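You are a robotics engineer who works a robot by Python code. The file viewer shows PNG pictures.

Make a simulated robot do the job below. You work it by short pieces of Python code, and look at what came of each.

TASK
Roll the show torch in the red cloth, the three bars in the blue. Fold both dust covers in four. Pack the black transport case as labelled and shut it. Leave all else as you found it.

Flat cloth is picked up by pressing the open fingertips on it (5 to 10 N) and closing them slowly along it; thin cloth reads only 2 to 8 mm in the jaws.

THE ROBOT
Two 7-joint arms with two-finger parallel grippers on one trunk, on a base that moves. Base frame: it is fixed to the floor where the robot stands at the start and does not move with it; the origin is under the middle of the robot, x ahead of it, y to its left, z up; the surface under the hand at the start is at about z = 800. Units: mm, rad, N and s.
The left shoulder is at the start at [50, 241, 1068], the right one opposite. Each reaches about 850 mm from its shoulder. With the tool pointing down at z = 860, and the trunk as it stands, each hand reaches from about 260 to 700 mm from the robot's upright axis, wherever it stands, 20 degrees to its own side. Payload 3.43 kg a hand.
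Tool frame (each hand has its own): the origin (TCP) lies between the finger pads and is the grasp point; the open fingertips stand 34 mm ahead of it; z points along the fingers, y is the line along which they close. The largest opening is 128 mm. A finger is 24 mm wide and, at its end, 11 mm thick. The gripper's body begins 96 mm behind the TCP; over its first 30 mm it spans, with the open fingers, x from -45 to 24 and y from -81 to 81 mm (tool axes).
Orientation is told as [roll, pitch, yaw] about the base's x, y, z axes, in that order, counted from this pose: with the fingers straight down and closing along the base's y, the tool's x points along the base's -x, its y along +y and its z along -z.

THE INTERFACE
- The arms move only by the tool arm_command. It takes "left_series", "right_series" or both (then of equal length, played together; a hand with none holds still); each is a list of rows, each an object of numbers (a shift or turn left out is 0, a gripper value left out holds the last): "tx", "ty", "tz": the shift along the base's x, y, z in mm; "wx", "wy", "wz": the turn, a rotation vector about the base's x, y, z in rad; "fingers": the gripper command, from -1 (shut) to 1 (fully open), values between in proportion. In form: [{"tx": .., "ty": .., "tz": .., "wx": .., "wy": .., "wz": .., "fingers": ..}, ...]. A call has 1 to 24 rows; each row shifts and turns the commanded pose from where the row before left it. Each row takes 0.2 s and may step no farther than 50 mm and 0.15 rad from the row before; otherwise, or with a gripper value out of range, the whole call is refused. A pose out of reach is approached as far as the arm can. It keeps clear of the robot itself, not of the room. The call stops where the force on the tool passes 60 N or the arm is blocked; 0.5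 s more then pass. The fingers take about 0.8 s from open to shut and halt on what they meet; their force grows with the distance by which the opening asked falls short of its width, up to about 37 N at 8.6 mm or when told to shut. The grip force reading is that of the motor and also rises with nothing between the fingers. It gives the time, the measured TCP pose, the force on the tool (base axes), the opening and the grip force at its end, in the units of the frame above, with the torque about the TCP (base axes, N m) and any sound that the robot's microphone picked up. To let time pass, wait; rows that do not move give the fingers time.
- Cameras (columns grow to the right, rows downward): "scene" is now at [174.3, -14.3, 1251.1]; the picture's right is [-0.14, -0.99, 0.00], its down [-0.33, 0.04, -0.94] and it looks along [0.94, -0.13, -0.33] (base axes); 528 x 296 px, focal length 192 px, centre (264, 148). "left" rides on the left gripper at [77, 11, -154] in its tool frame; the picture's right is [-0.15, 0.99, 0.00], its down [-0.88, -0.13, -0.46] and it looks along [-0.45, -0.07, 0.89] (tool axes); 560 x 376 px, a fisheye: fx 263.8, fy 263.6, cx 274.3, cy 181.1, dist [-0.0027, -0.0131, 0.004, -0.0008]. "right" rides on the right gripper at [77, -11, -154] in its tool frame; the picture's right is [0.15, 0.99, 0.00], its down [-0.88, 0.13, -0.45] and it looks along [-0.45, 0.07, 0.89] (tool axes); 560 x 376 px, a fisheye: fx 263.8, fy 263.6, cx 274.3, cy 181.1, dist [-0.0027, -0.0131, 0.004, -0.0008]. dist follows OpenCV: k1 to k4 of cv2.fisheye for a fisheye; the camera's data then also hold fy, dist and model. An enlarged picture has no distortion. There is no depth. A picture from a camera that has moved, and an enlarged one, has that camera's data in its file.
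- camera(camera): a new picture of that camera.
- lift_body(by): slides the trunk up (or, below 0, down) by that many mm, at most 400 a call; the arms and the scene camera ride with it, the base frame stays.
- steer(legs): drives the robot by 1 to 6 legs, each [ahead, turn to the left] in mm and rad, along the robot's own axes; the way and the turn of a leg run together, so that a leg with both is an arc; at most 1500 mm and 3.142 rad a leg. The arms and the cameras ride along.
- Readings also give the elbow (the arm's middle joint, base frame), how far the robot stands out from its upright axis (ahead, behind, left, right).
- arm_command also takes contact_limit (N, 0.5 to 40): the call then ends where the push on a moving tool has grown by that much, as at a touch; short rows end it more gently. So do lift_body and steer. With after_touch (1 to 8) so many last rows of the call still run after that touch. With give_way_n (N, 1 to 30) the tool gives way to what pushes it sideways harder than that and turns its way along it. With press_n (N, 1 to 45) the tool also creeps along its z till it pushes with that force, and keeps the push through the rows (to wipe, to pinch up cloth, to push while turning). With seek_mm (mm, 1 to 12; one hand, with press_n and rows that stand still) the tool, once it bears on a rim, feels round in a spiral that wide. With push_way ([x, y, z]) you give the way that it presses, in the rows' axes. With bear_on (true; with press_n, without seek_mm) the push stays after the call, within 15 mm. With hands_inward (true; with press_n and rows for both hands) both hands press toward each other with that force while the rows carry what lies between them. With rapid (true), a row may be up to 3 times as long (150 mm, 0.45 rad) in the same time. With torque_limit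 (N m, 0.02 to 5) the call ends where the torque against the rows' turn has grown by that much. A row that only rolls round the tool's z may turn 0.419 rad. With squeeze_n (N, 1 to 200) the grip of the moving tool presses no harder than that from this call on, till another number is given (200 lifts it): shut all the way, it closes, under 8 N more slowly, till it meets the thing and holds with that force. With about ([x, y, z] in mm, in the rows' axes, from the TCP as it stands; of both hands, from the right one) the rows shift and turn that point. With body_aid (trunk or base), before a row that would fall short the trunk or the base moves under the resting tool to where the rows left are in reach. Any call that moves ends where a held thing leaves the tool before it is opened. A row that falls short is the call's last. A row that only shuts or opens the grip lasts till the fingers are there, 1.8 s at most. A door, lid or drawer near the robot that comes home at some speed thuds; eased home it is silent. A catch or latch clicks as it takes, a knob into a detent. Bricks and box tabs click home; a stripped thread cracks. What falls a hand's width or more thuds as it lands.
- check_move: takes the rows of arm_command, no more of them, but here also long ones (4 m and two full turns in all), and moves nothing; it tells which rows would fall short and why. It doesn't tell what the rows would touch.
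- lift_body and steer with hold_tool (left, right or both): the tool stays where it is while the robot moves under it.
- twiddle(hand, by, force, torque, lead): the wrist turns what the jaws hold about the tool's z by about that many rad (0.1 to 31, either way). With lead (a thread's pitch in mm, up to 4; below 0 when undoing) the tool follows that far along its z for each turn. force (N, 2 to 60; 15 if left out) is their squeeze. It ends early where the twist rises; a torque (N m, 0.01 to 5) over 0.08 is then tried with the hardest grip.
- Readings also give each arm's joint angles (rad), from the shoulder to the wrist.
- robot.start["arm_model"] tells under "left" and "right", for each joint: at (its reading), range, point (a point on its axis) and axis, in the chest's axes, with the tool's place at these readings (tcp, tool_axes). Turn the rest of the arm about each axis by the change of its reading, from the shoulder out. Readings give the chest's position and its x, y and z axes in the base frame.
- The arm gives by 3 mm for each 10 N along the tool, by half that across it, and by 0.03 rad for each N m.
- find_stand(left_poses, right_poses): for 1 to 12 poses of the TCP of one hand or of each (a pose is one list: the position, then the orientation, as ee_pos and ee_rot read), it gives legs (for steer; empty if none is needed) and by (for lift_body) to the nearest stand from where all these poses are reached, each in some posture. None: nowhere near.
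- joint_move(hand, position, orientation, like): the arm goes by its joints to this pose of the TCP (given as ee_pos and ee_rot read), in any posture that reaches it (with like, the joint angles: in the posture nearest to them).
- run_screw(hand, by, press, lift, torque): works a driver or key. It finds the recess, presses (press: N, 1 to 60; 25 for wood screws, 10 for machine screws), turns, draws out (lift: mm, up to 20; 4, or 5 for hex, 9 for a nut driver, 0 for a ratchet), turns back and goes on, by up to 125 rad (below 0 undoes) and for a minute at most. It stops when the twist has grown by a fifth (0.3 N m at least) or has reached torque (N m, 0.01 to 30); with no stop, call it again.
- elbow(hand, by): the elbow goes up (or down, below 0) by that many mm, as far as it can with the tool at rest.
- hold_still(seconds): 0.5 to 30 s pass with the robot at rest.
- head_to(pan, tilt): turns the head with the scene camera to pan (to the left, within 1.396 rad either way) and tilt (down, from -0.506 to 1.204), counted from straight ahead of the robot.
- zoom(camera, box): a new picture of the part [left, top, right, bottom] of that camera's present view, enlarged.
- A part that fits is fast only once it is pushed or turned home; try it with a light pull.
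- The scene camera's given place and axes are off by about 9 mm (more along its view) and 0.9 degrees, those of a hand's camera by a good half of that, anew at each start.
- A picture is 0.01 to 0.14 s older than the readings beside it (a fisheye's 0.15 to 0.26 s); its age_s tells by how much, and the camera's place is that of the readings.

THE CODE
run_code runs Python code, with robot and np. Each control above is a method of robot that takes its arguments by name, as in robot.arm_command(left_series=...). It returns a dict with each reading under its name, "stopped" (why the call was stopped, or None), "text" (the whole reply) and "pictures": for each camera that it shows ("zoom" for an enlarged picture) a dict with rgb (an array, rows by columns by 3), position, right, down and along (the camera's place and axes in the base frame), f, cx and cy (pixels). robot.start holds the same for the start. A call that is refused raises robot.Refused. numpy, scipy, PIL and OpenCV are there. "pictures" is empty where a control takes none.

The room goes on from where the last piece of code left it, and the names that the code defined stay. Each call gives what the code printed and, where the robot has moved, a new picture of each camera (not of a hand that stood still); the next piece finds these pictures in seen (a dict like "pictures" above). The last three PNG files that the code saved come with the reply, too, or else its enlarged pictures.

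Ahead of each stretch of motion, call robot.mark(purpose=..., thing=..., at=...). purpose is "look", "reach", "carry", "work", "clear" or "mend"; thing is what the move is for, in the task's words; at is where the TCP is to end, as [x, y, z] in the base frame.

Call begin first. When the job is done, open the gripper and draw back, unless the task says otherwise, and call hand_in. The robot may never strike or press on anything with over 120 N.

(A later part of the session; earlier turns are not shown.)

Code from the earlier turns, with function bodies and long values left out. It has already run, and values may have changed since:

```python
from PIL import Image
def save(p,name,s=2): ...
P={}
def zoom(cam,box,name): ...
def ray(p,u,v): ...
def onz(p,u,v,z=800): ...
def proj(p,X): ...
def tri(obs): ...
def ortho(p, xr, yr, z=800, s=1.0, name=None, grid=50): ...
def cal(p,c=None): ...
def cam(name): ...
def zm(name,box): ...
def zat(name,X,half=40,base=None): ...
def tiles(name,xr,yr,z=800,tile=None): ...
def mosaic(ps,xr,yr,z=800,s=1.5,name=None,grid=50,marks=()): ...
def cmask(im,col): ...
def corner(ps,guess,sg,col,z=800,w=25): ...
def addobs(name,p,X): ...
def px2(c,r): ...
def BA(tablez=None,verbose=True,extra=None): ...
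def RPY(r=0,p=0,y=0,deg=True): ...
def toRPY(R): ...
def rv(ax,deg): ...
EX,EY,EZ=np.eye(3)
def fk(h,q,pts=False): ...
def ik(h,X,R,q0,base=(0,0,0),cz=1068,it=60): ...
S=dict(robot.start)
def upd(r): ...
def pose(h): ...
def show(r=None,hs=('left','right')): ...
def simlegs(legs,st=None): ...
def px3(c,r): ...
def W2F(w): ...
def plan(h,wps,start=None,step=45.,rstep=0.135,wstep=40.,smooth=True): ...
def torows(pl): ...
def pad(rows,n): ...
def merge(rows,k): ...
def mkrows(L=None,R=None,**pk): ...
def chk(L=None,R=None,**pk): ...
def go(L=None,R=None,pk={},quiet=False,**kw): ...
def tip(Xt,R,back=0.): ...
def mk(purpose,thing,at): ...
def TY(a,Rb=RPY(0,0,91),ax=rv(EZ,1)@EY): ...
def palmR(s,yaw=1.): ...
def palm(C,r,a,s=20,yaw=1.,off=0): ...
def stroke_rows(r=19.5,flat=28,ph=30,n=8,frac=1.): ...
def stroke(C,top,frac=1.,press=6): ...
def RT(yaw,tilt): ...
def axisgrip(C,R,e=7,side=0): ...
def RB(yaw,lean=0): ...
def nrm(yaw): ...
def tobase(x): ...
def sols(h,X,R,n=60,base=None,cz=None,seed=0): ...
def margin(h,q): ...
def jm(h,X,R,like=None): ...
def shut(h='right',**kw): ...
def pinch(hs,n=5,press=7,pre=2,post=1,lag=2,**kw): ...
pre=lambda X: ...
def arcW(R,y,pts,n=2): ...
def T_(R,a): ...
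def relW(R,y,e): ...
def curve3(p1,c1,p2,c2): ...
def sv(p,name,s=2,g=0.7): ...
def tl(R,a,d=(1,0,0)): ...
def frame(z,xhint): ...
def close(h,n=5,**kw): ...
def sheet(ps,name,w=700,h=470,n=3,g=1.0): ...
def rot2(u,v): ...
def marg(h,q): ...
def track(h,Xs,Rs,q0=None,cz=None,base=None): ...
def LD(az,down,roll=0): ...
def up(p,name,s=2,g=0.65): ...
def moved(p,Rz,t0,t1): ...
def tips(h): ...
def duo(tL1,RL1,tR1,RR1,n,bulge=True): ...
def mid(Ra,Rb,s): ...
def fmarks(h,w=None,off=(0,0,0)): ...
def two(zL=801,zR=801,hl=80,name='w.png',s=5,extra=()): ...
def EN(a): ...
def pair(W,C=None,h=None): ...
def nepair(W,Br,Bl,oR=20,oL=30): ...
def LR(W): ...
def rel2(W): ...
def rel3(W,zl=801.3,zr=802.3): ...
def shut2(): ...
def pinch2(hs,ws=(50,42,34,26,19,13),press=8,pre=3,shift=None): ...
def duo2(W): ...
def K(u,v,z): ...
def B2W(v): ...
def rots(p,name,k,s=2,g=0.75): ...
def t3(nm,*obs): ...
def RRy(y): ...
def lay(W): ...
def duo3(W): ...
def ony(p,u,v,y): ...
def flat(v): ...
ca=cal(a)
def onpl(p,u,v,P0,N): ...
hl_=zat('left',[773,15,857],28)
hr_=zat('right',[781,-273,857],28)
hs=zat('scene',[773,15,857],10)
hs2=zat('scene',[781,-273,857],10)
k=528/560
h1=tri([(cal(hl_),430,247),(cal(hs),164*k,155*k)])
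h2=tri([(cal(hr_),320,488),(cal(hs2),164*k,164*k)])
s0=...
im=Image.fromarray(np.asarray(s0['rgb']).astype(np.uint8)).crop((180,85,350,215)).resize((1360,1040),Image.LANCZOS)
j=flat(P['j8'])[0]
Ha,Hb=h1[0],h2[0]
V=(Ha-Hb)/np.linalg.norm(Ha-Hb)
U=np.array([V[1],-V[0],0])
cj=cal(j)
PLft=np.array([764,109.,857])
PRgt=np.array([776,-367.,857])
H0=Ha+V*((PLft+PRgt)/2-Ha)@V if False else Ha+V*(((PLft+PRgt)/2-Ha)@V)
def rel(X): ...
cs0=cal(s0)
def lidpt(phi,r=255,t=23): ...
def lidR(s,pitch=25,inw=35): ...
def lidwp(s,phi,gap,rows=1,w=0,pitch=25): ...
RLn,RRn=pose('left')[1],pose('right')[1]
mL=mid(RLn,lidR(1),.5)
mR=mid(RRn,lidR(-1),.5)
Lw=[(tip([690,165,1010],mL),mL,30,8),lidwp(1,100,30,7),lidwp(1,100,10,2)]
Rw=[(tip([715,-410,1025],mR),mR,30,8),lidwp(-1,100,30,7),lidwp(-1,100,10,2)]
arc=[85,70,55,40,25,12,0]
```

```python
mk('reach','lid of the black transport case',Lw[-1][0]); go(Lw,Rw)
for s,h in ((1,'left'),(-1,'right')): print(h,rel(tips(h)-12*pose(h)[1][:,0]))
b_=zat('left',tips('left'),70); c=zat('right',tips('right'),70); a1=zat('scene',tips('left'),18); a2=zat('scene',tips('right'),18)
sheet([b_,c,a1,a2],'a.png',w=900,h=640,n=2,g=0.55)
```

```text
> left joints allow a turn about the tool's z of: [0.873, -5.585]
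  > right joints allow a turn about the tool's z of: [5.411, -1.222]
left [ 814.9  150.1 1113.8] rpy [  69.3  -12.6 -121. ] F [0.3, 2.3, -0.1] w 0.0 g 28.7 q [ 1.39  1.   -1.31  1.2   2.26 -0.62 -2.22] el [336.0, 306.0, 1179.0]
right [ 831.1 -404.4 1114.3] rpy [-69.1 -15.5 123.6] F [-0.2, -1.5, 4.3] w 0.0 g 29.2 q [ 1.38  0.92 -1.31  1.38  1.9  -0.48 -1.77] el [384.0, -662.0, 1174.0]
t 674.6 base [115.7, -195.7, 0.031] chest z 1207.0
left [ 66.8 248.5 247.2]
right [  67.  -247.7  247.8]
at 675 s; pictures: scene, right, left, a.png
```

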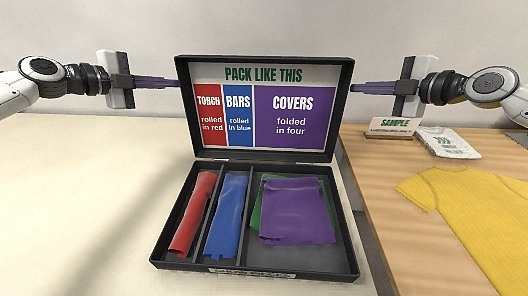

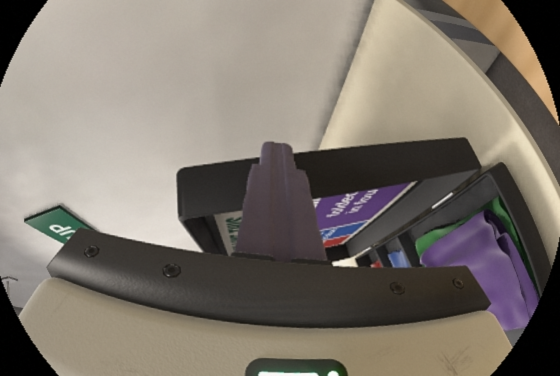

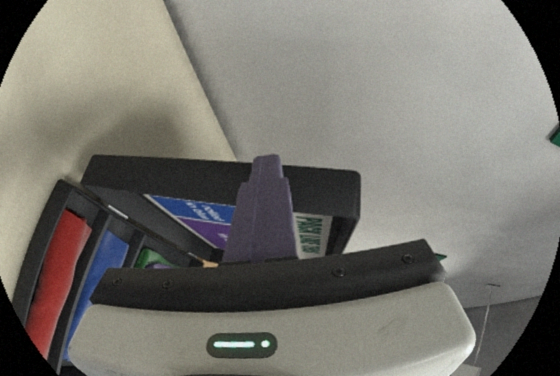

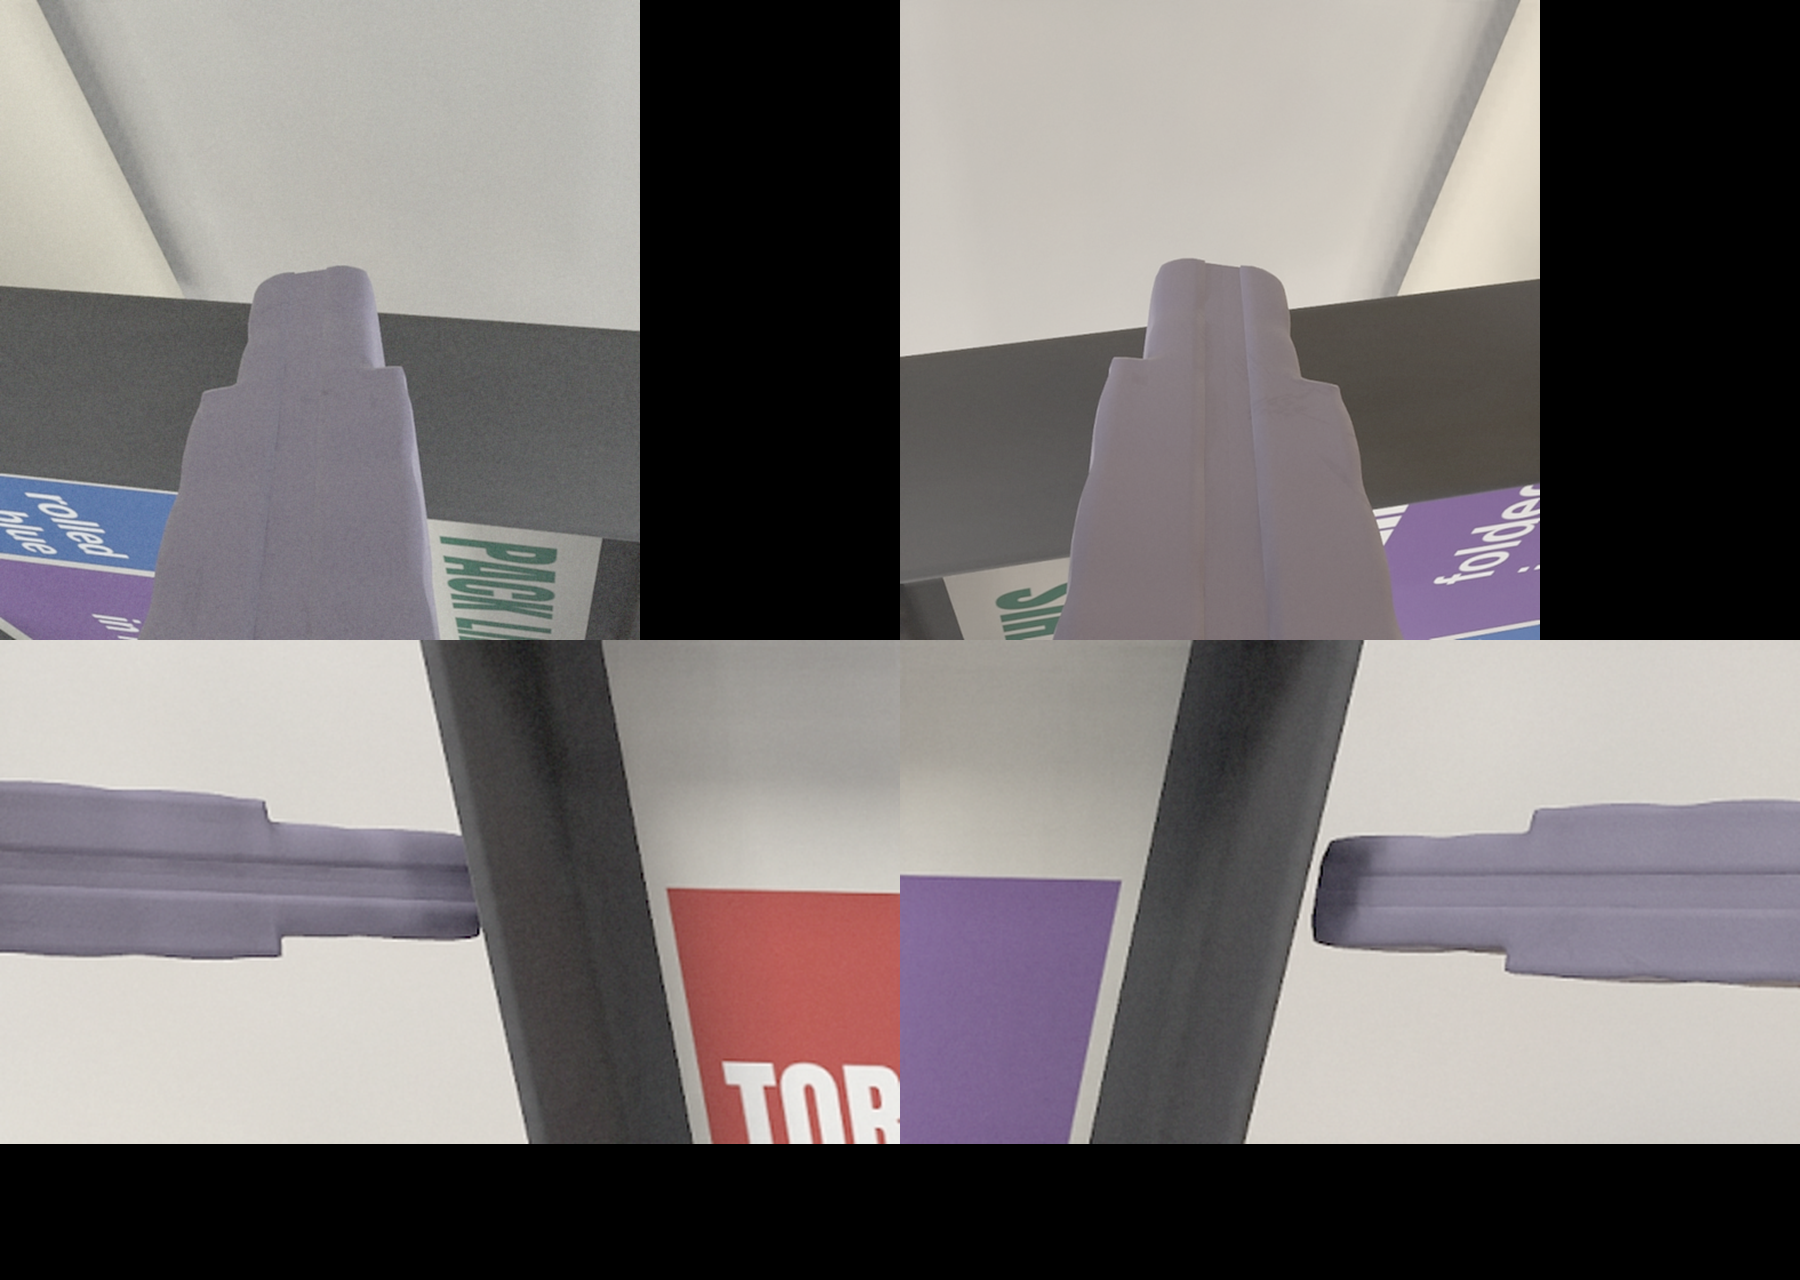

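```python
k=560/640
def rt(X,phi=100):
    p=np.radians(phi); d=X-H0; return np.round([d@(-np.cos(p)*U+np.sin(p)*EZ),d@(np.sin(p)*U+np.cos(p)*EZ)],1)
for p,s,pts in ((cal(b_),1,[(0,287),(640,331),(0,475),(600,540)]),(cal(c),-1,[(0,357),(640,279),(45,578),(630,485)])):
    print([rt(onpl(p,u*k,v*k,H0+s*238*V,V)) for u,v in pts])
for h in ('left','right'): print(h,rt(tips(h)-12*pose(h)[1][:,0]))
```

```text
[array([173.6,  45.1]), array([312.9,  45.1]), array([187.8,   0.7]), array([3.077e+02, 2.000e-01])]
[array([309.1,  44.3]), array([181.7,  44.8]), array([305.,   0.]), array([199.1,   0.8])]
left [255.   22.9]
right [255.7  23. ]
at 675 s; pictures: none, as the robot has not moved
```

```python
mk('work','lid of the black transport case',lidwp(1,0,0)[0])
def row(d): return dict(tx=float(d[0]),ty=float(d[1]),tz=float(d[2]))
def arcrows(ph): return [row(lidpt(b)-lidpt(a_)) for a_,b in zip(ph[:-1],ph[1:])]
go([lidwp(1,100,2.5,2)],[lidwp(-1,100,2.5,2)],quiet=True)
rows=[dict()]*4+arcrows([100,98.5,96,92.5,88,83,78,74,72])
r=upd(robot.arm_command(left_series=rows,right_series=rows,press_n=16,hands_inward=True)); show(r)
for h in ('left','right'): X=tips(h)-12*pose(h)[1][:,0]; print(h,rt(X,72),rel(X))
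b_=zat('left',tips('left'),90); c=zat('right',tips('right'),90)
sheet([b_,c],'a.png',w=900,h=900,n=2,g=0.55)
```

```text
> left joints allow a turn about the tool's z of: [1.222, -5.411]
  > right joints allow a turn about the tool's z of: [4.189, -4.014]
left [ 692.2  109.  1116.5] rpy [  69.1  -12.8 -121.3] F [0.5, 0.6, -0.1] w 0.0 g 29.3 q [ 1.38  1.37 -1.38  1.85  1.98 -0.41 -1.81] el [234.0, 351.0, 1195.0]
right [ 705.9 -371.5 1116. ] rpy [-68.8 -15.1 123.5] F [0.3, -0.7, 4.7] w 0.0 g 29.1 q [ 1.41  1.21 -1.41  1.99  1.25 -0.4  -1.  ] el [311.0, -713.0, 1190.0]
t 678.5 base [115.7, -195.7, 0.031] chest z 1207.0
left [255.3  22.8] [-57.2 210.8 249.8]
right [254.7  22.6] [ -57.2 -211.3  249.3]
at 679 s; pictures: scene, right, left, a.png
```

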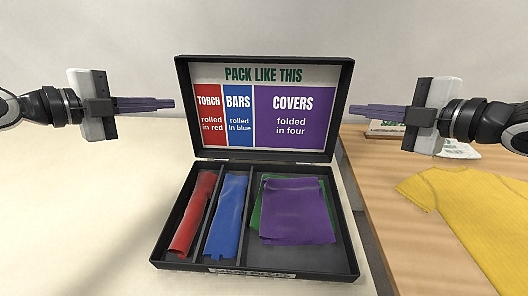

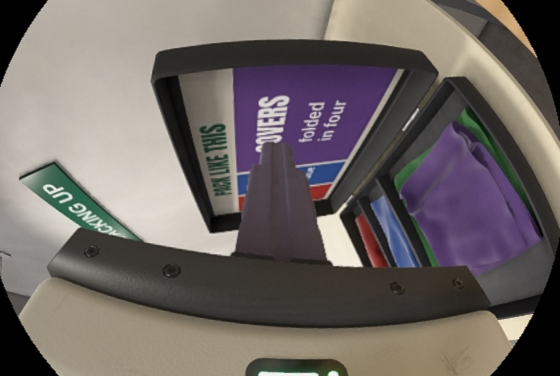

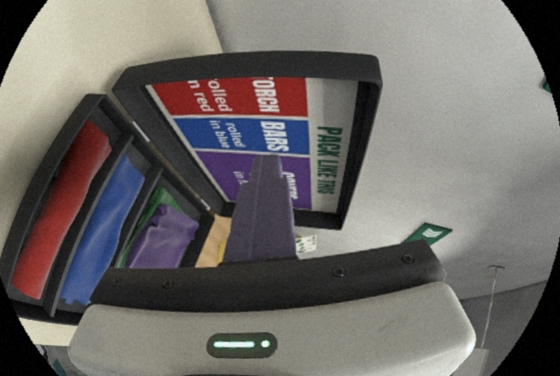

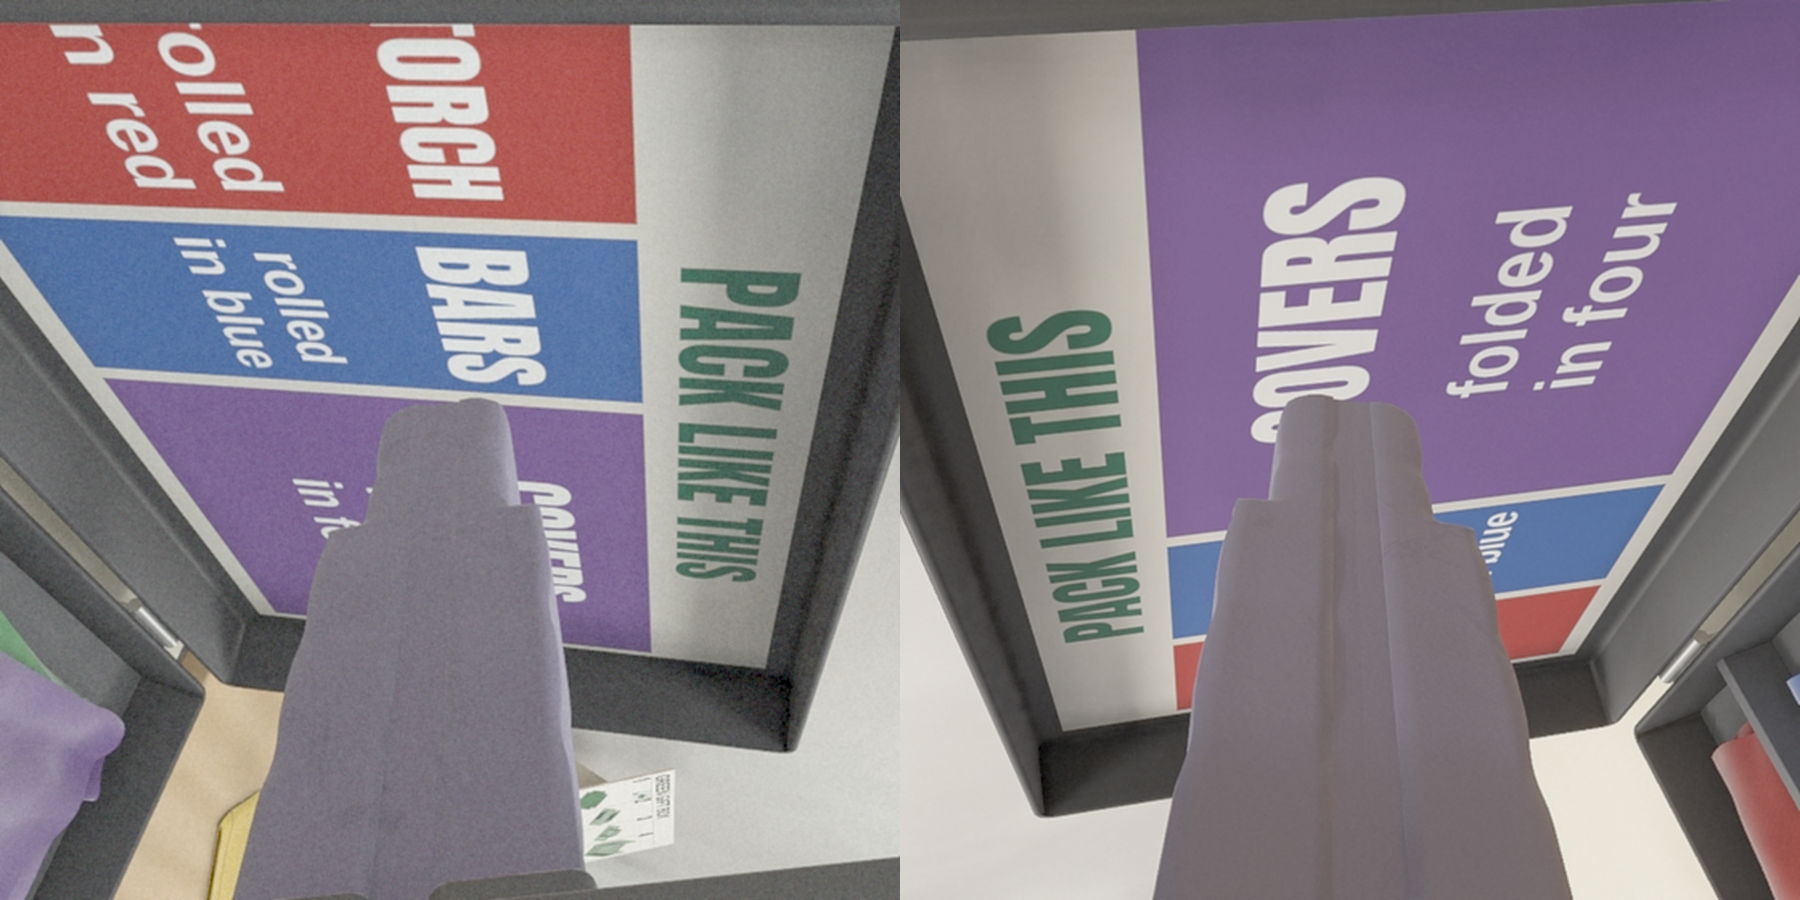

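```python
print(r['text'])
k=560/900
for p,s,pts in ((cal(b_),1,[(0,22),(890,25)]),(cal(c),-1,[(0,40),(880,2)])):
    print([rt(onpl(p,u*k,v*k,H0+s*235*V,V)) for u,v in pts])
mosaic(tiles('scene',(420,800),(-400,130),z=857),(420,800),(-400,130),z=857,s=2.4,name='b.png',grid=50,marks=[(437,99),(448,-376),(776,-367),(764,109)])
```

```text
clock: 678.5
left_ee_pos: [692.2, 109.0, 1116.5]
left_ee_rot: [1.206, -0.223, -2.117]
left_force: [0.5, 0.6, -0.1]
left_torque: [0.12, 0.1, -0.28]
left_width: 0.0
left_grip_force: 29.3
left_joint angles: [1.382, 1.372, -1.382, 1.85, 1.979, -0.41, -1.808]
left_elbow: [234.0, 351.0, 1195.0]
right_ee_pos: [705.9, -371.5, 1116.0]
right_ee_rot: [-1.201, -0.264, 2.156]
right_force: [0.3, -0.7, 4.7]
right_torque: [-0.28, 0.69, 0.07]
right_width: 0.0
right_grip_force: 29.1
right_joint angles: [1.408, 1.213, -1.408, 1.988, 1.25, -0.403, -0.997]
right_elbow: [311.0, -713.0, 1190.0]
left joints allow a turn about the tool's z of: [1.222, -5.411]
right joints allow a turn about the tool's z of: [4.189, -4.014]
trunk travel left (down, up): [-378.0, 23.0]
robot x, y, heading: [115.7, -195.7, 0.031]
stands out: [620.0, 280.0, 600.0, 590.0]
chest position: [120.2, -193.4, 1207.0]
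chest axes: [[0.9996, 0.029, 0.0], [-0.029, 0.9996, 0.0], [0.0, 0.0, 1.0]]
head pan, tilt: [0.058, 0.721]
[array([116.1,   1.6]), array([305.7,   1.3])]
[array([298.3,  -1.9]), array([127. ,  -2.9])]
at 679 s; pictures: b.png
```

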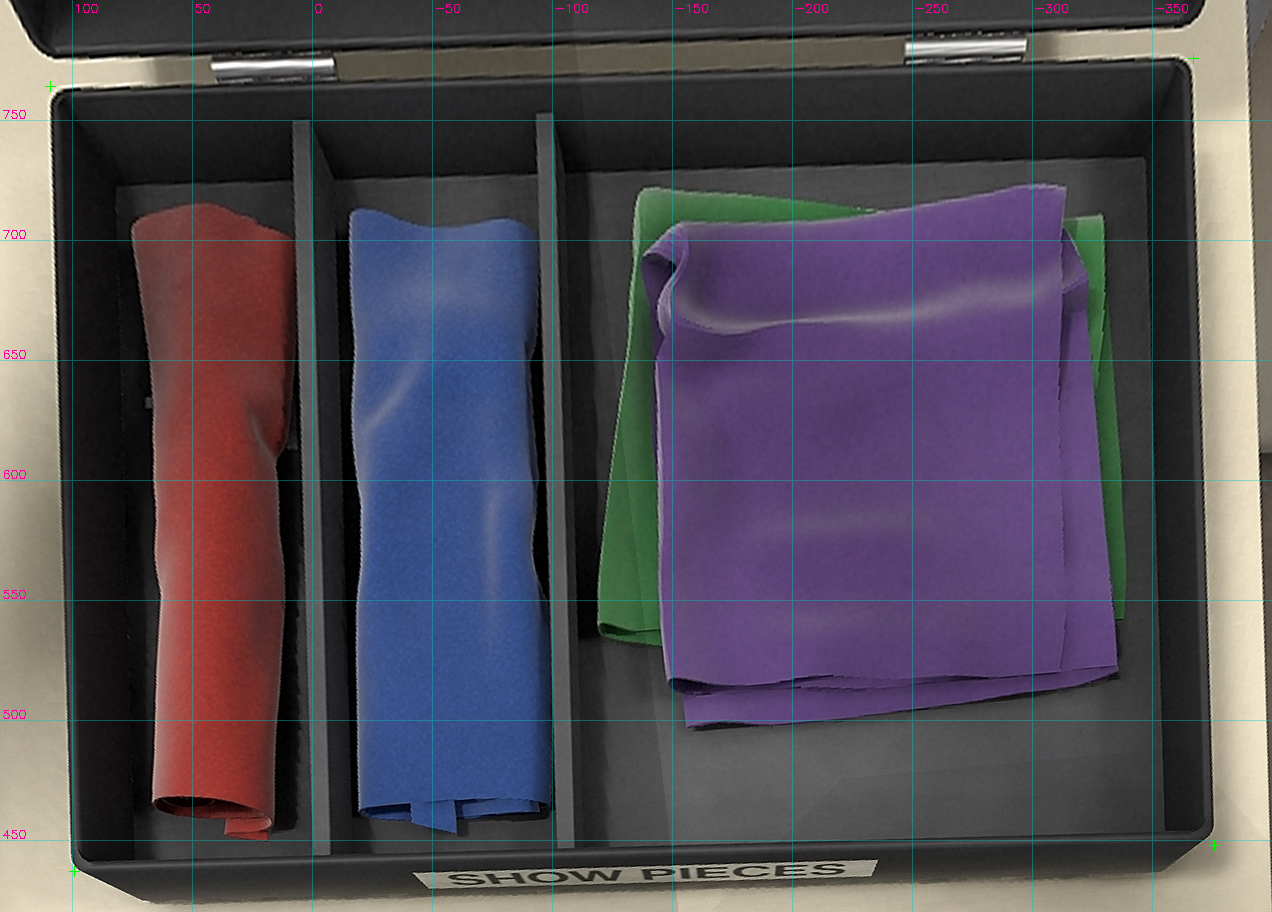

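```python
mk('mend','lid of the black transport case',lidwp(1,100,0)[0])
Lw=[lidwp(1,80,8,3),lidwp(1,94,12,3),lidwp(1,100,8,2),lidwp(1,100,1,2)]
Rw=[lidwp(-1,80,8,3),lidwp(-1,94,12,3),lidwp(-1,100,8,2),lidwp(-1,100,1,2)]
go(Lw,Rw)
for h in ('left','right'): X=tips(h)-12*pose(h)[1][:,0]; print(h,rt(X,100),rel(X))
rows=[dict()]*7
r=upd(robot.arm_command(left_series=rows,right_series=rows,press_n=20,hands_inward=True)); show(r)
for h in ('left','right'): X=tips(h)-12*pose(h)[1][:,0]; print(h,rt(X,100),rel(X),r.get(h+'_mean force'))
b_=zat('left',tips('left'),70); c=zat('right',tips('right'),70)
sheet([b_,c],'a.png',w=700,h=700,n=2,g=0.55)
```

```text
> left joints allow a turn about the tool's z of: [0.873, -5.411]
  > right joints allow a turn about the tool's z of: [5.411, -1.222]
left [ 815.5  142.7 1113.7] rpy [  69.   -12.9 -121.2] F [0.2, 2.6, -1.5] w 0.0 g 29.2 q [ 1.37  1.   -1.28  1.21  2.22 -0.63 -2.19] el [338.0, 304.0, 1176.0]
right [ 831.2 -395.5 1114.2] rpy [-68.8 -15.1 123.6] F [0.0, -0.5, 4.1] w 0.0 g 28.9 q [ 1.39  0.91 -1.33  1.39  1.85 -0.48 -1.72] el [387.0, -660.0, 1175.0]
t 681.0 base [115.7, -195.6, 0.031] chest z 1206.9
left [254.9  23.1] [ 67. 241. 247.]
right [255.4  23.4] [  67.3 -238.8  247.5]
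  > left joints allow a turn about the tool's z of: [0.873, -5.411]
  > right joints allow a turn about the tool's z of: [5.236, -1.396]
left [ 816.8  142.  1114.8] rpy [  69.   -12.3 -119.5] F [0.0, 21.4, -1.1] w 0.0 g 29.0 q [ 1.39  1.   -1.31  1.25  2.17 -0.58 -2.12] el [336.0, 305.0, 1179.0]
right [ 832.8 -394.4 1113.5] rpy [-68.7 -14.6 121.9] F [0.5, -18.9, 5.2] w 0.0 g 28.2 q [ 1.42  0.91 -1.37  1.41  1.77 -0.44 -1.62] el [387.0, -660.0, 1179.0]
t 682.9 base [115.6, -195.7, 0.031] chest z 1206.9
left [256.2  25.1] [ 69.2 240.9 247.9] [-0.43, 17.02, -0.19]
right [255.  26.] [  69.8 -238.4  246.6] [0.62, -15.32, 4.71]
at 683 s; pictures: scene, right, left, a.png
```

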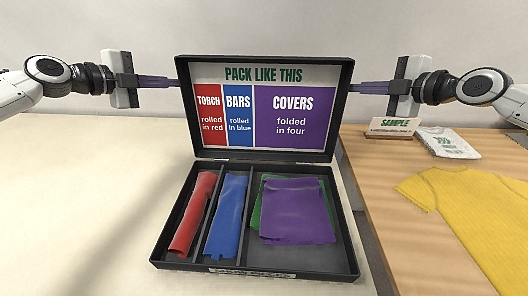

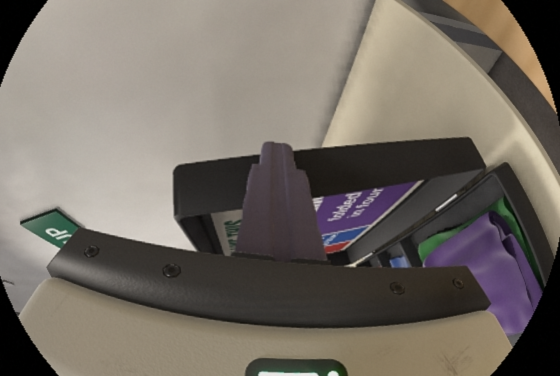

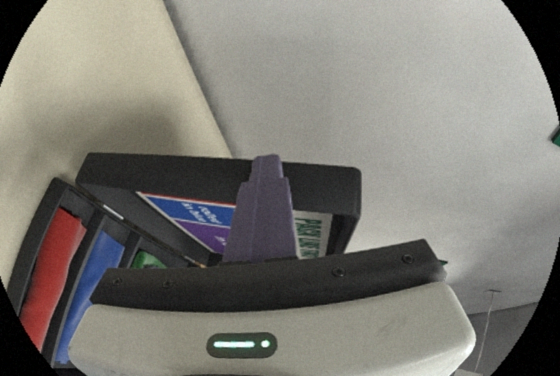

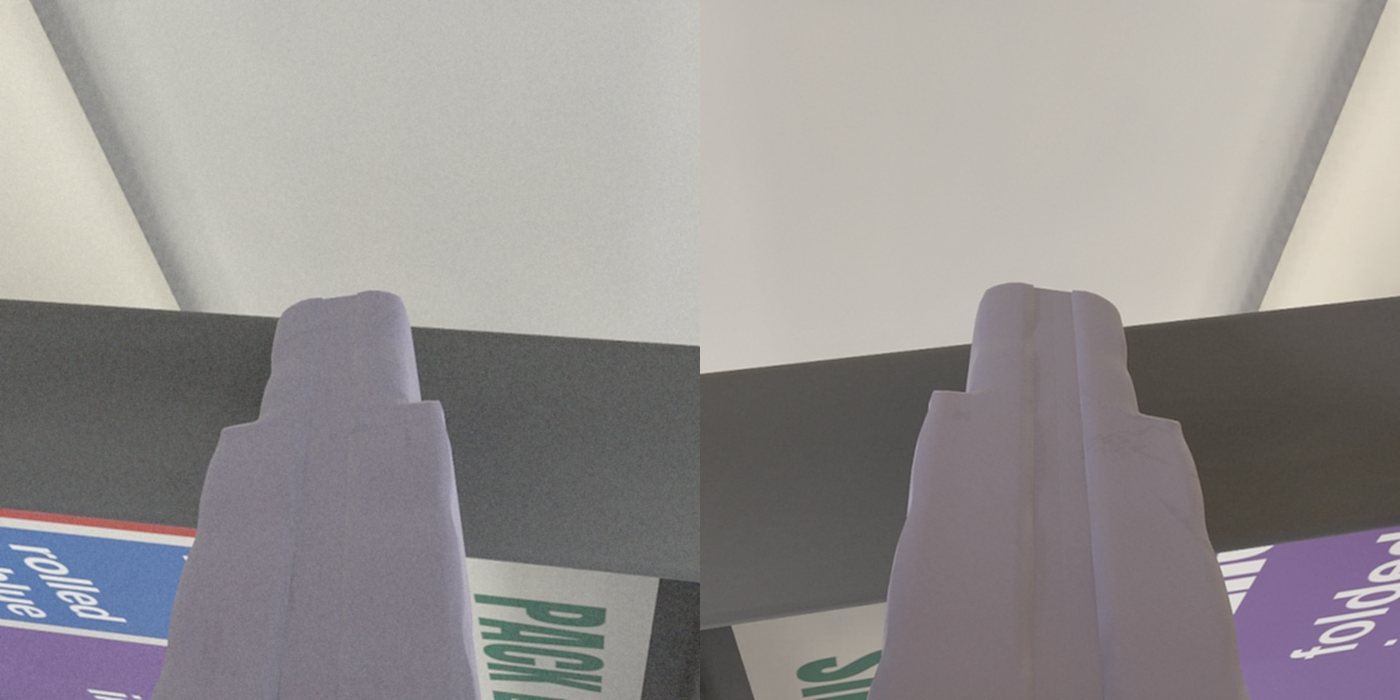

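```python
mk('work','lid of the black transport case',lidwp(1,0,0)[0])
def lidang():
    out=[]
    for s,h in ((1,'left'),(-1,'right')):
        p=zat(h,tips(h),70); out.append(p)
    return out
rows=arcrows([100,99.3,98.4,97.5,96.8])+[dict()]*2
r=upd(robot.arm_command(left_series=rows,right_series=rows,press_n=20,hands_inward=True)); show(r)
for h in ('left','right'): X=tips(h)-12*pose(h)[1][:,0]; print(h,rt(X,96.8),rel(X),r.get(h+'_mean force'))
b_,c=lidang(); sheet([b_,c],'a.png',w=700,h=700,n=2,g=0.55)
```

```text
> left joints allow a turn about the tool's z of: [1.047, -5.411]
  > right joints allow a turn about the tool's z of: [5.236, -1.396]
left [ 803.1  141.6 1117.6] rpy [  69.   -12.2 -119.5] F [0.9, 20.7, -0.3] w 0.0 g 29.4 q [ 1.39  1.05 -1.31  1.32  2.14 -0.56 -2.08] el [324.0, 314.0, 1181.0]
right [ 818.8 -394.7 1116.9] rpy [-68.8 -14.6 121.9] F [1.0, -20.9, 3.8] w 0.0 g 28.9 q [ 1.43  0.96 -1.38  1.48  1.72 -0.43 -1.55] el [378.0, -669.0, 1183.0]
t 684.2 base [115.7, -195.7, 0.031] chest z 1206.9
left [255.5  25.4] [ 55.5 240.9 250.7] [0.5, 20.35, -0.48]
right [254.9  25.9] [  55.9 -238.3  250. ] [0.79, -20.68, 3.95]
at 684 s; pictures: scene, right, left, a.png
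```

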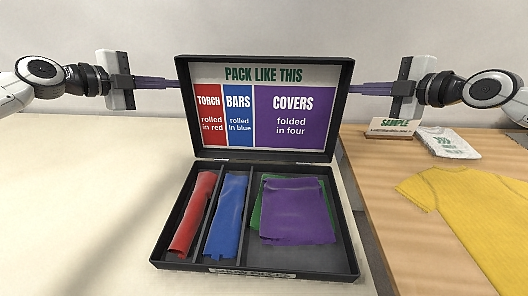

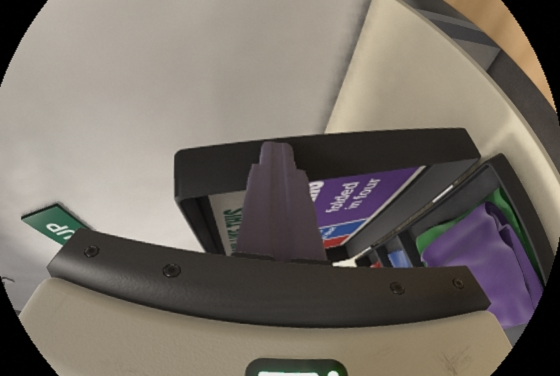

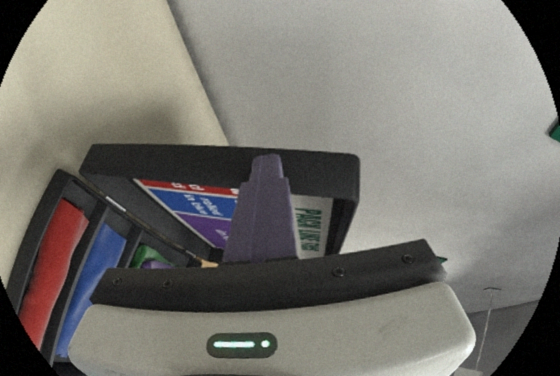

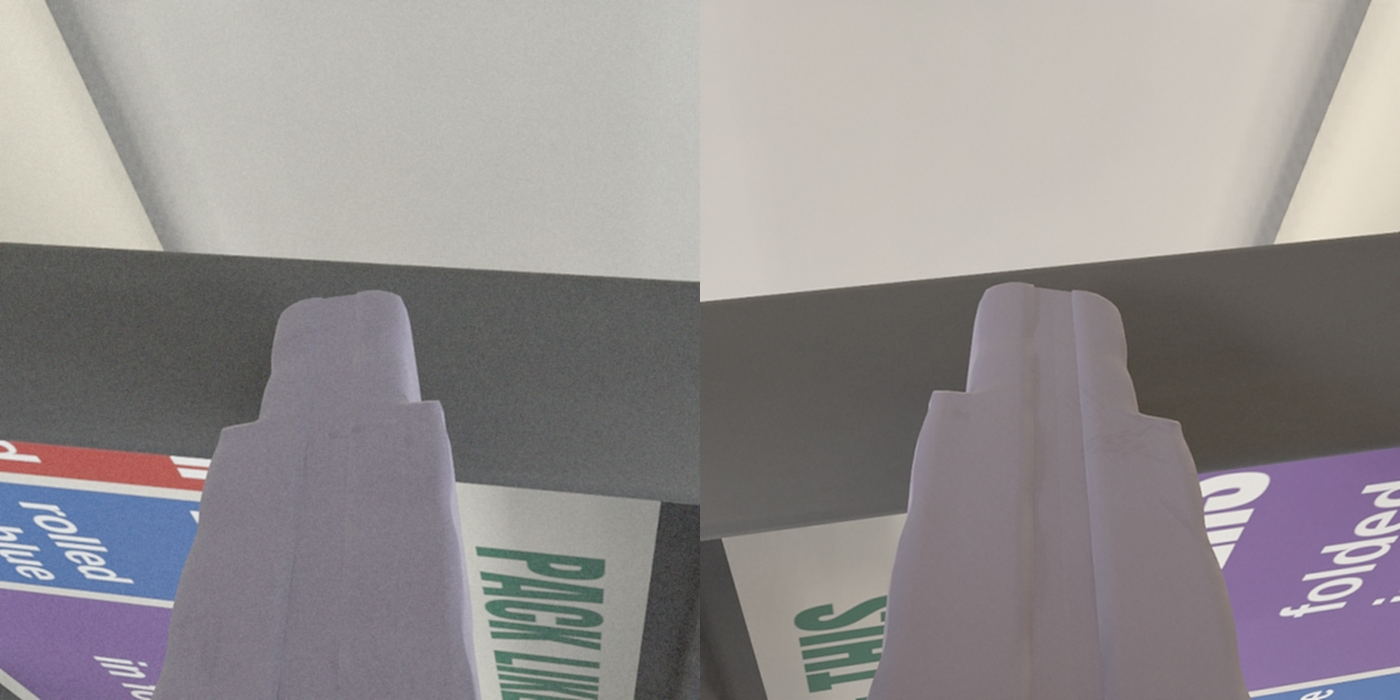

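```python
VO={1:240.5,-1:238.0}
ss=np.concatenate([np.linspace(0,27,28),np.linspace(27.01,128,52)]); hy=np.where(ss<=27,11+ss/27*1.5,16+(ss-27)*0.08)
FP=np.array([(x,y,34-s_) for s_,h_ in zip(ss,hy) for x,y in [(a_,b_*h_) for a_ in np.linspace(-12,12,13) for b_ in (-1,1)]+[(a_,b_*h_) for a_ in (-12,12) for b_ in np.linspace(-1,1,13)]]+[(x,y,34) for x in np.linspace(-12,12,13) for y in np.linspace(-11,11,12)])
BP=np.array([(x,y,z) for x in np.linspace(-50,24,6) for y in np.linspace(-81,81,9) for z in (-96,-126,-160)]+[(100,0,-150),(77,0,-135)])
def axes(phi): p=np.radians(phi); return -np.cos(p)*U+np.sin(p)*EZ, np.sin(p)*U+np.cos(p)*EZ
def hold(s,phi,R_,r,vtip,kind,play=0.):
    "TCP at which the finger just touches the lid at angle phi (kind 'front': under the rim, 'back': on the outer face)"
    rh,th_=axes(phi); T_=H0+r*rh+s*vtip*V; X=tip(T_,R_); Q=X+FP@R_.T-H0; v=s*(Q@V); t_=Q@th_
    if kind=='front': m=(v<=VO[s])&(v>=VO[s]-4.5); d=-t_[m].max()-play
    else: m=v<=VO[s]; d=45-t_[m].min()+play
    return X+d*th_
def clear(s,phi,X,R_):
    "least distance of the gripper body to lid and base; of the finger to the base; deepest t of the finger inside the lid"
    rh,th_=axes(phi); B=X+BP@R_.T-H0; F=X+FP@R_.T-H0
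    def box(Q,a,b,lo,hi): return np.linalg.norm(np.stack([np.maximum(0,np.maximum(Q@a-331,-(Q@a))),np.maximum(0,np.maximum(lo-Q@b,Q@b-hi)),np.maximum(0,s*(Q@V)-VO[s])],1),axis=1).min()
    ins=s*(F@V)<VO[s]
    return np.round([box(B,rh,th_,0,45),box(B,-U,EZ,-57,0),box(F,-U,EZ,-57,-0.5),(F@th_)[ins].max() if ins.any() else np.nan],1)
def cR(phi): k=np.clip((80-phi)/80,0,1); return lidR(1,25+k*40,35+k*10)
for phi in (97,90,80,70,60,50,40,30,20,12,8,6,5):
    R_=cR(phi); X=hold(1,phi,R_,285,226,'front'); Rp=lidR(-1); Xp=hold(-1,phi,Rp,255,222,'back')
    print(phi,np.round(X),clear(1,phi,X,R_),'| pusher',np.round(Xp),clear(-1,phi,Xp,Rp),rt(Xp+34*Rp[:,2],phi))
```

```text
97 [ 769.  117. 1154.] [117.4 262.2 273.    0.8] | pusher [ 879. -367. 1111.] [ 30.2 221.4 255.4 101.8] [255.   91.9]
90 [ 733.  116. 1155.] [113.5 263.1 272.6   0.7] | pusher [ 849. -368. 1125.] [ 28.2 233.9 257.7 102.8] [255.   91.9]
80 [ 682.  114. 1148.] [108.  257.1 266.3   0.6] | pusher [ 802. -370. 1136.] [ 26.6 245.3 258.7 102.7] [255.   90.7]
70 [ 635.  113. 1135.] [ 99.5 252.3 251.    0.5] | pusher [ 752. -371. 1139.] [ 27.4 248.1 257.4 100.8] [255.   88.2]
60 [ 593.  113. 1114.] [ 93.  239.9 227.7   0.3] | pusher [ 702. -373. 1133.] [ 30.7 241.6 250.6  97.2] [255.   84.3]
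50 [ 556.  112. 1085.] [8.730e+01 2.213e+02 1.979e+02 2.000e-01] | pusher [ 654. -374. 1116.] [ 37.2 225.5 233.9  92.1] [255.   79.2]
40 [ 519.  112. 1044.] [ 81.3 192.3 155.5   0. ] | pusher [ 609. -375. 1089.] [ 46.5 200.3 207.5  85.5] [255.   73.1]
30 [491. 112. 996.] [ 69.9 163.4 106.2   0. ] | pusher [ 569. -376. 1054.] [ 54.1 166.7 172.4  80.2] [255.   66.2]
20 [475. 112. 946.] [ 60.2 138.8  54.9   0. ] | pusher [ 537. -377. 1012.] [ 60.1 129.5 130.3  80.2] [255.  59.]
12 [469. 112. 904.] [ 55.  119.3  13.    0. ] | pusher [ 519. -378.  979.] [ 63.5 106.1  96.7  84.1] [255.   57.3]
8 [469. 112. 884.] [ 54.5 107.6   0.    0. ] | pusher [ 512. -378.  962.] [64.9 97.  80.1 86.9] [255.   57.5]
6 [470. 112. 874.] [ 54.1 101.6   0.    0. ] | pusher [ 509. -378.  954.] [65.7 93.2 71.6 88.3] [255.   57.6]
5 [470. 112. 868.] [53.9 98.8  0.   0. ] | pusher [ 508. -378.  949.] [66.1 91.4 67.3 89. ] [255.   57.7]
at 684 s; pictures: none, as the robot has not moved
```

```python
def catch(phi,play=0.,cl=2.5):
    R_=cR(phi); best=None
    for vt in np.arange(216,262,0.5):
        try: X=hold(1,phi,R_,285,vt,'front',play)
        except ValueError: break
        best=(X,R_,vt)
        if clear(1,phi,X,R_)[2]>=cl: break
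    return best
for phi in (97,85,70,55,40,30,20,15,12,10,8,6,5,4,3,2,1.5,1):
    X,R_,vt=catch(phi); print(phi,vt,np.round(X,1),clear(1,phi,X,R_))
Rp=lidR(-1)
for phi in (101,90,80,70,60): Xp=hold(-1,phi,Rp,255,231,'back'); print(phi,np.round(Xp),clear(-1,phi,Xp,Rp),rt(Xp+34*Rp[:,2],phi))
```

```text
97 216.0 [ 781.7  106.9 1151.9] [101.4 257.8 273.   13.7]
85 216.0 [ 719.2  105.1 1153.5] [ 96.6 259.3 271.6  12.3]
70 216.0 [ 643.1  103.6 1137.8] [ 89.9 251.9 253.7   8.6]
55 216.0 [ 575.3  102.5 1101.6] [ 82.9 229.  214.8   2.4]
40 216.0 [ 517.7  101.8 1042.6] [ 74.9 186.5 153.7   0. ]
30 216.0 [489.  101.5 991.6] [ 61.9 155.2 101.6   0. ]
20 216.0 [472.7 101.6 938.4] [ 50.1 129.1  47.6   0. ]
15 216.0 [469.1 101.8 912.3] [ 46.7 116.4  21.3   0. ]
12 216.0 [468.1 101.9 896.2] [ 44.2 107.9   5.1   0. ]
10 225.5 [469.1 111.5 893.9] [ 54.1 113.2   2.7   0. ]
8 234.0 [470.2 120.2 893. ] [ 65.2 118.7   2.8   0. ]
6 240.0 [470.7 126.3 888. ] [ 72.2 120.    2.8   0. ]
5 242.5 [470.9 128.9 885.5] [ 75.7 120.6   2.6   0. ]
4 245.0 [471.2 131.4 883.2] [ 79.6 121.    2.5   0. ]
3 248.0 [471.4 134.5 880.9] [ 83.7 121.8   2.8   0. ]
2 249.0 [471.7 135.5 876.8] [ 85.1 120.1   0.6   0. ]
1.5 249.0 [471.8 135.6 874.4] [ 85.2 118.7   0.    0. ]
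1 249.0 [472.  135.6 872. ] [ 85.4 117.3   0.    0. ]
101 [ 883. -376. 1105.] [ 48.8 217.6 251.   85.7] [255.   78.6]
90 [ 837. -378. 1125.] [ 41.1 236.5 255.   88.4] [255.   79.6]
80 [ 791. -379. 1134.] [ 37.8 246.  255.   89.4] [255.   79.4]
70 [ 743. -380. 1136.] [ 37.4 247.4 254.   89.1] [255.   78.1]
60 [ 695. -382. 1128.] [ 39.7 240.1 246.4  87.4] [255.   75.8]
at 684 s; pictures: none, as the robot has not moved
```

```python
def cR(phi): k=np.clip((80-phi)/68,0,1); return lidR(1,25+k*63,35+k*10)
for phi in (70,55,40,30,20,15,12,10,8,6,5,4,3,2,1.5,1,0.6):
    X,R_,vt=catch(phi,cl=1.5); print(phi,vt,np.round(X,1),clear(1,phi,X,R_))
XL,RLn=pose('left'); XR,RRn=pose('right')
c0=catch(100,play=9); p0=hold(-1,100,Rp,255,231,'back',play=4)
Lw=[(XL+12*V,c0[1],0,2),(c0[0]+38*V,c0[1],0,3),(c0[0],c0[1],0,3)]
Rw=[(XR-12*V,Rp,0,2),(p0-30*V,Rp,0,3),(p0,Rp,0,3)]
ph=[97,92,86,80,74,68,64]
L2=[catch(p,play=9)[:2]+(0,1) for p in ph]; R2=[(hold(-1,p,Rp,255,231,'back'),Rp,0,1) for p in ph]
L3=[catch(p)[:2]+(0,1) for p in (56,48,40,32,25,19,15,12,8,4,1)]
chk(Lw+L2+L3,Rw+R2)
for s,h,Wp in ((1,'left',Lw),(-1,'right',Rw)):
    X,R_,W_=plan(h,Wp); rh,th_=axes(100); m=[]
    for x,r_ in zip(X,R_):
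        F=x+FP@r_.T-H0; v=s*(F@V); t_=F@th_
        dw=np.hypot(np.maximum(0,np.maximum(v-VO[s],VO[s]-4.5-v)),np.maximum(0,np.maximum(-t_,t_-45))); dp=np.hypot(np.maximum(0,v-VO[s]),np.maximum(0,np.maximum(40-t_,t_-45)))
        m.append(round(min(dw.min(),dp.min()),1))
    print(h,m)
```

```text
70 216.0 [ 643.3  103.7 1139.1] [ 88.6 260.  253.3   7.6]
55 216.0 [ 575.9  102.8 1103. ] [ 80.4 247.6 213.    0. ]
40 216.0 [ 516.3  102.1 1037.6] [ 59.9 208.6 145.6   0. ]
30 216.0 [492.4 102.1 987.3] [ 46.  179.6  95.    0. ]
20 216.0 [481.1 102.4 936.9] [ 40.3 148.8  45.4   0. ]
15 216.0 [479.4 102.7 911.9] [ 42.  132.2  21.2   0. ]
12 216.0 [479.9 102.9 898.8] [ 44.4 123.7   8.6   0. ]
10 219.0 [479.9 105.9 891.8] [ 49.7 120.8   1.6   0. ]
8 228.5 [480.9 115.4 891.8] [ 64.2 127.7   1.6   0. ]
6 236.0 [481.2 122.9 889. ] [ 75.  130.9   2.1   0. ]
5 238.0 [481.3 124.9 886.3] [ 78.4 130.5   1.8   0. ]
4 240.5 [481.3 127.4 883.6] [ 82.3 130.4   1.5   0. ]
3 243.0 [481.4 129.9 881.6] [ 86.7 130.6   1.8   0. ]
2 245.0 [481.5 131.9 879. ] [ 90.2 130.1   1.6   0. ]
1.5 246.5 [481.5 133.4 878. ] [ 92.7 130.5   1.8   0. ]
1 248.0 [481.6 134.9 877. ] [ 95.1 130.9   2.1   0. ]
0.6 248.5 [481.6 135.4 875.8] [ 96.2 130.5   1.5   0. ]
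28 rows (x2): every row is in reach
left [np.float64(0.4), np.float64(8.4), np.float64(11.7), np.float64(10.7), np.float64(8.3), np.float64(8.9), np.float64(4.6), np.float64(0.0), np.float64(5.2)]
right [np.float64(0.3), np.float64(8.1), np.float64(11.7), np.float64(12.1), np.float64(17.1), np.float64(27.1), np.float64(23.5), np.float64(14.3), np.float64(2.2)]
at 684 s; pictures: scene
```

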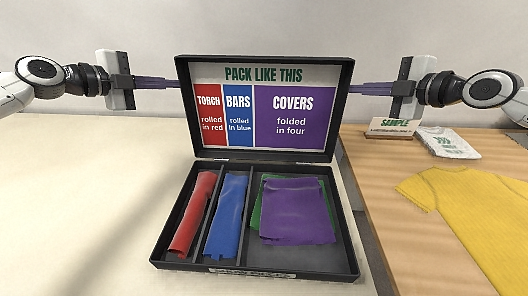

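```python
mk('reach','lid of the black transport case',p0)
r=upd(robot.arm_command(left_series=[row(8*V),row(9*V)],right_series=[row(-8*V),row(-9*V)]))
c0=catch(100,play=20); p0=hold(-1,100,Rp,255,231,'back',play=6)
Lw=[(c0[0]+38*V,c0[1],0,3),(c0[0],c0[1],0,3)]
Rw=[(p0-30*V,Rp,0,3),(p0,Rp,0,3)]
go(Lw,Rw)
print(np.array(S['left_ee_pos'])-c0[0],np.array(S['right_ee_pos'])-p0)
b_,c=lidang(); a1=zat('scene',tips('left'),18); a2=zat('scene',tips('right'),18)
sheet([b_,c,a1,a2],'a.png',w=900,h=640,n=2,g=0.55)
```

```text
> left joints allow a turn about the tool's z of: [1.222, -5.411]
  > right joints allow a turn about the tool's z of: [5.411, -1.047]
left [ 777.8  106.7 1152.5] rpy [  69.   -12.6 -121.2] F [0.8, 1.4, 1.1] w 0.0 g 29.2 q [ 1.46  1.1  -1.33  1.49  2.   -0.56 -1.86] el [313.0, 321.0, 1195.0]
right [ 884.5 -375.3 1105.9] rpy [-69.  -15.1 123.5] F [0.8, -1.6, 4.5] w 0.0 g 28.4 q [ 1.38  0.7  -1.27  1.09  1.93 -0.53 -1.9 ] el [429.0, -611.0, 1166.0]
t 687.4 base [115.6, -195.7, 0.031] chest z 1207.2
[ 0.37141796 -0.10957016 -0.39209527] [-0.30306176  1.02680895 -0.03428802]
at 687 s; pictures: scene, right, left, a.png
```

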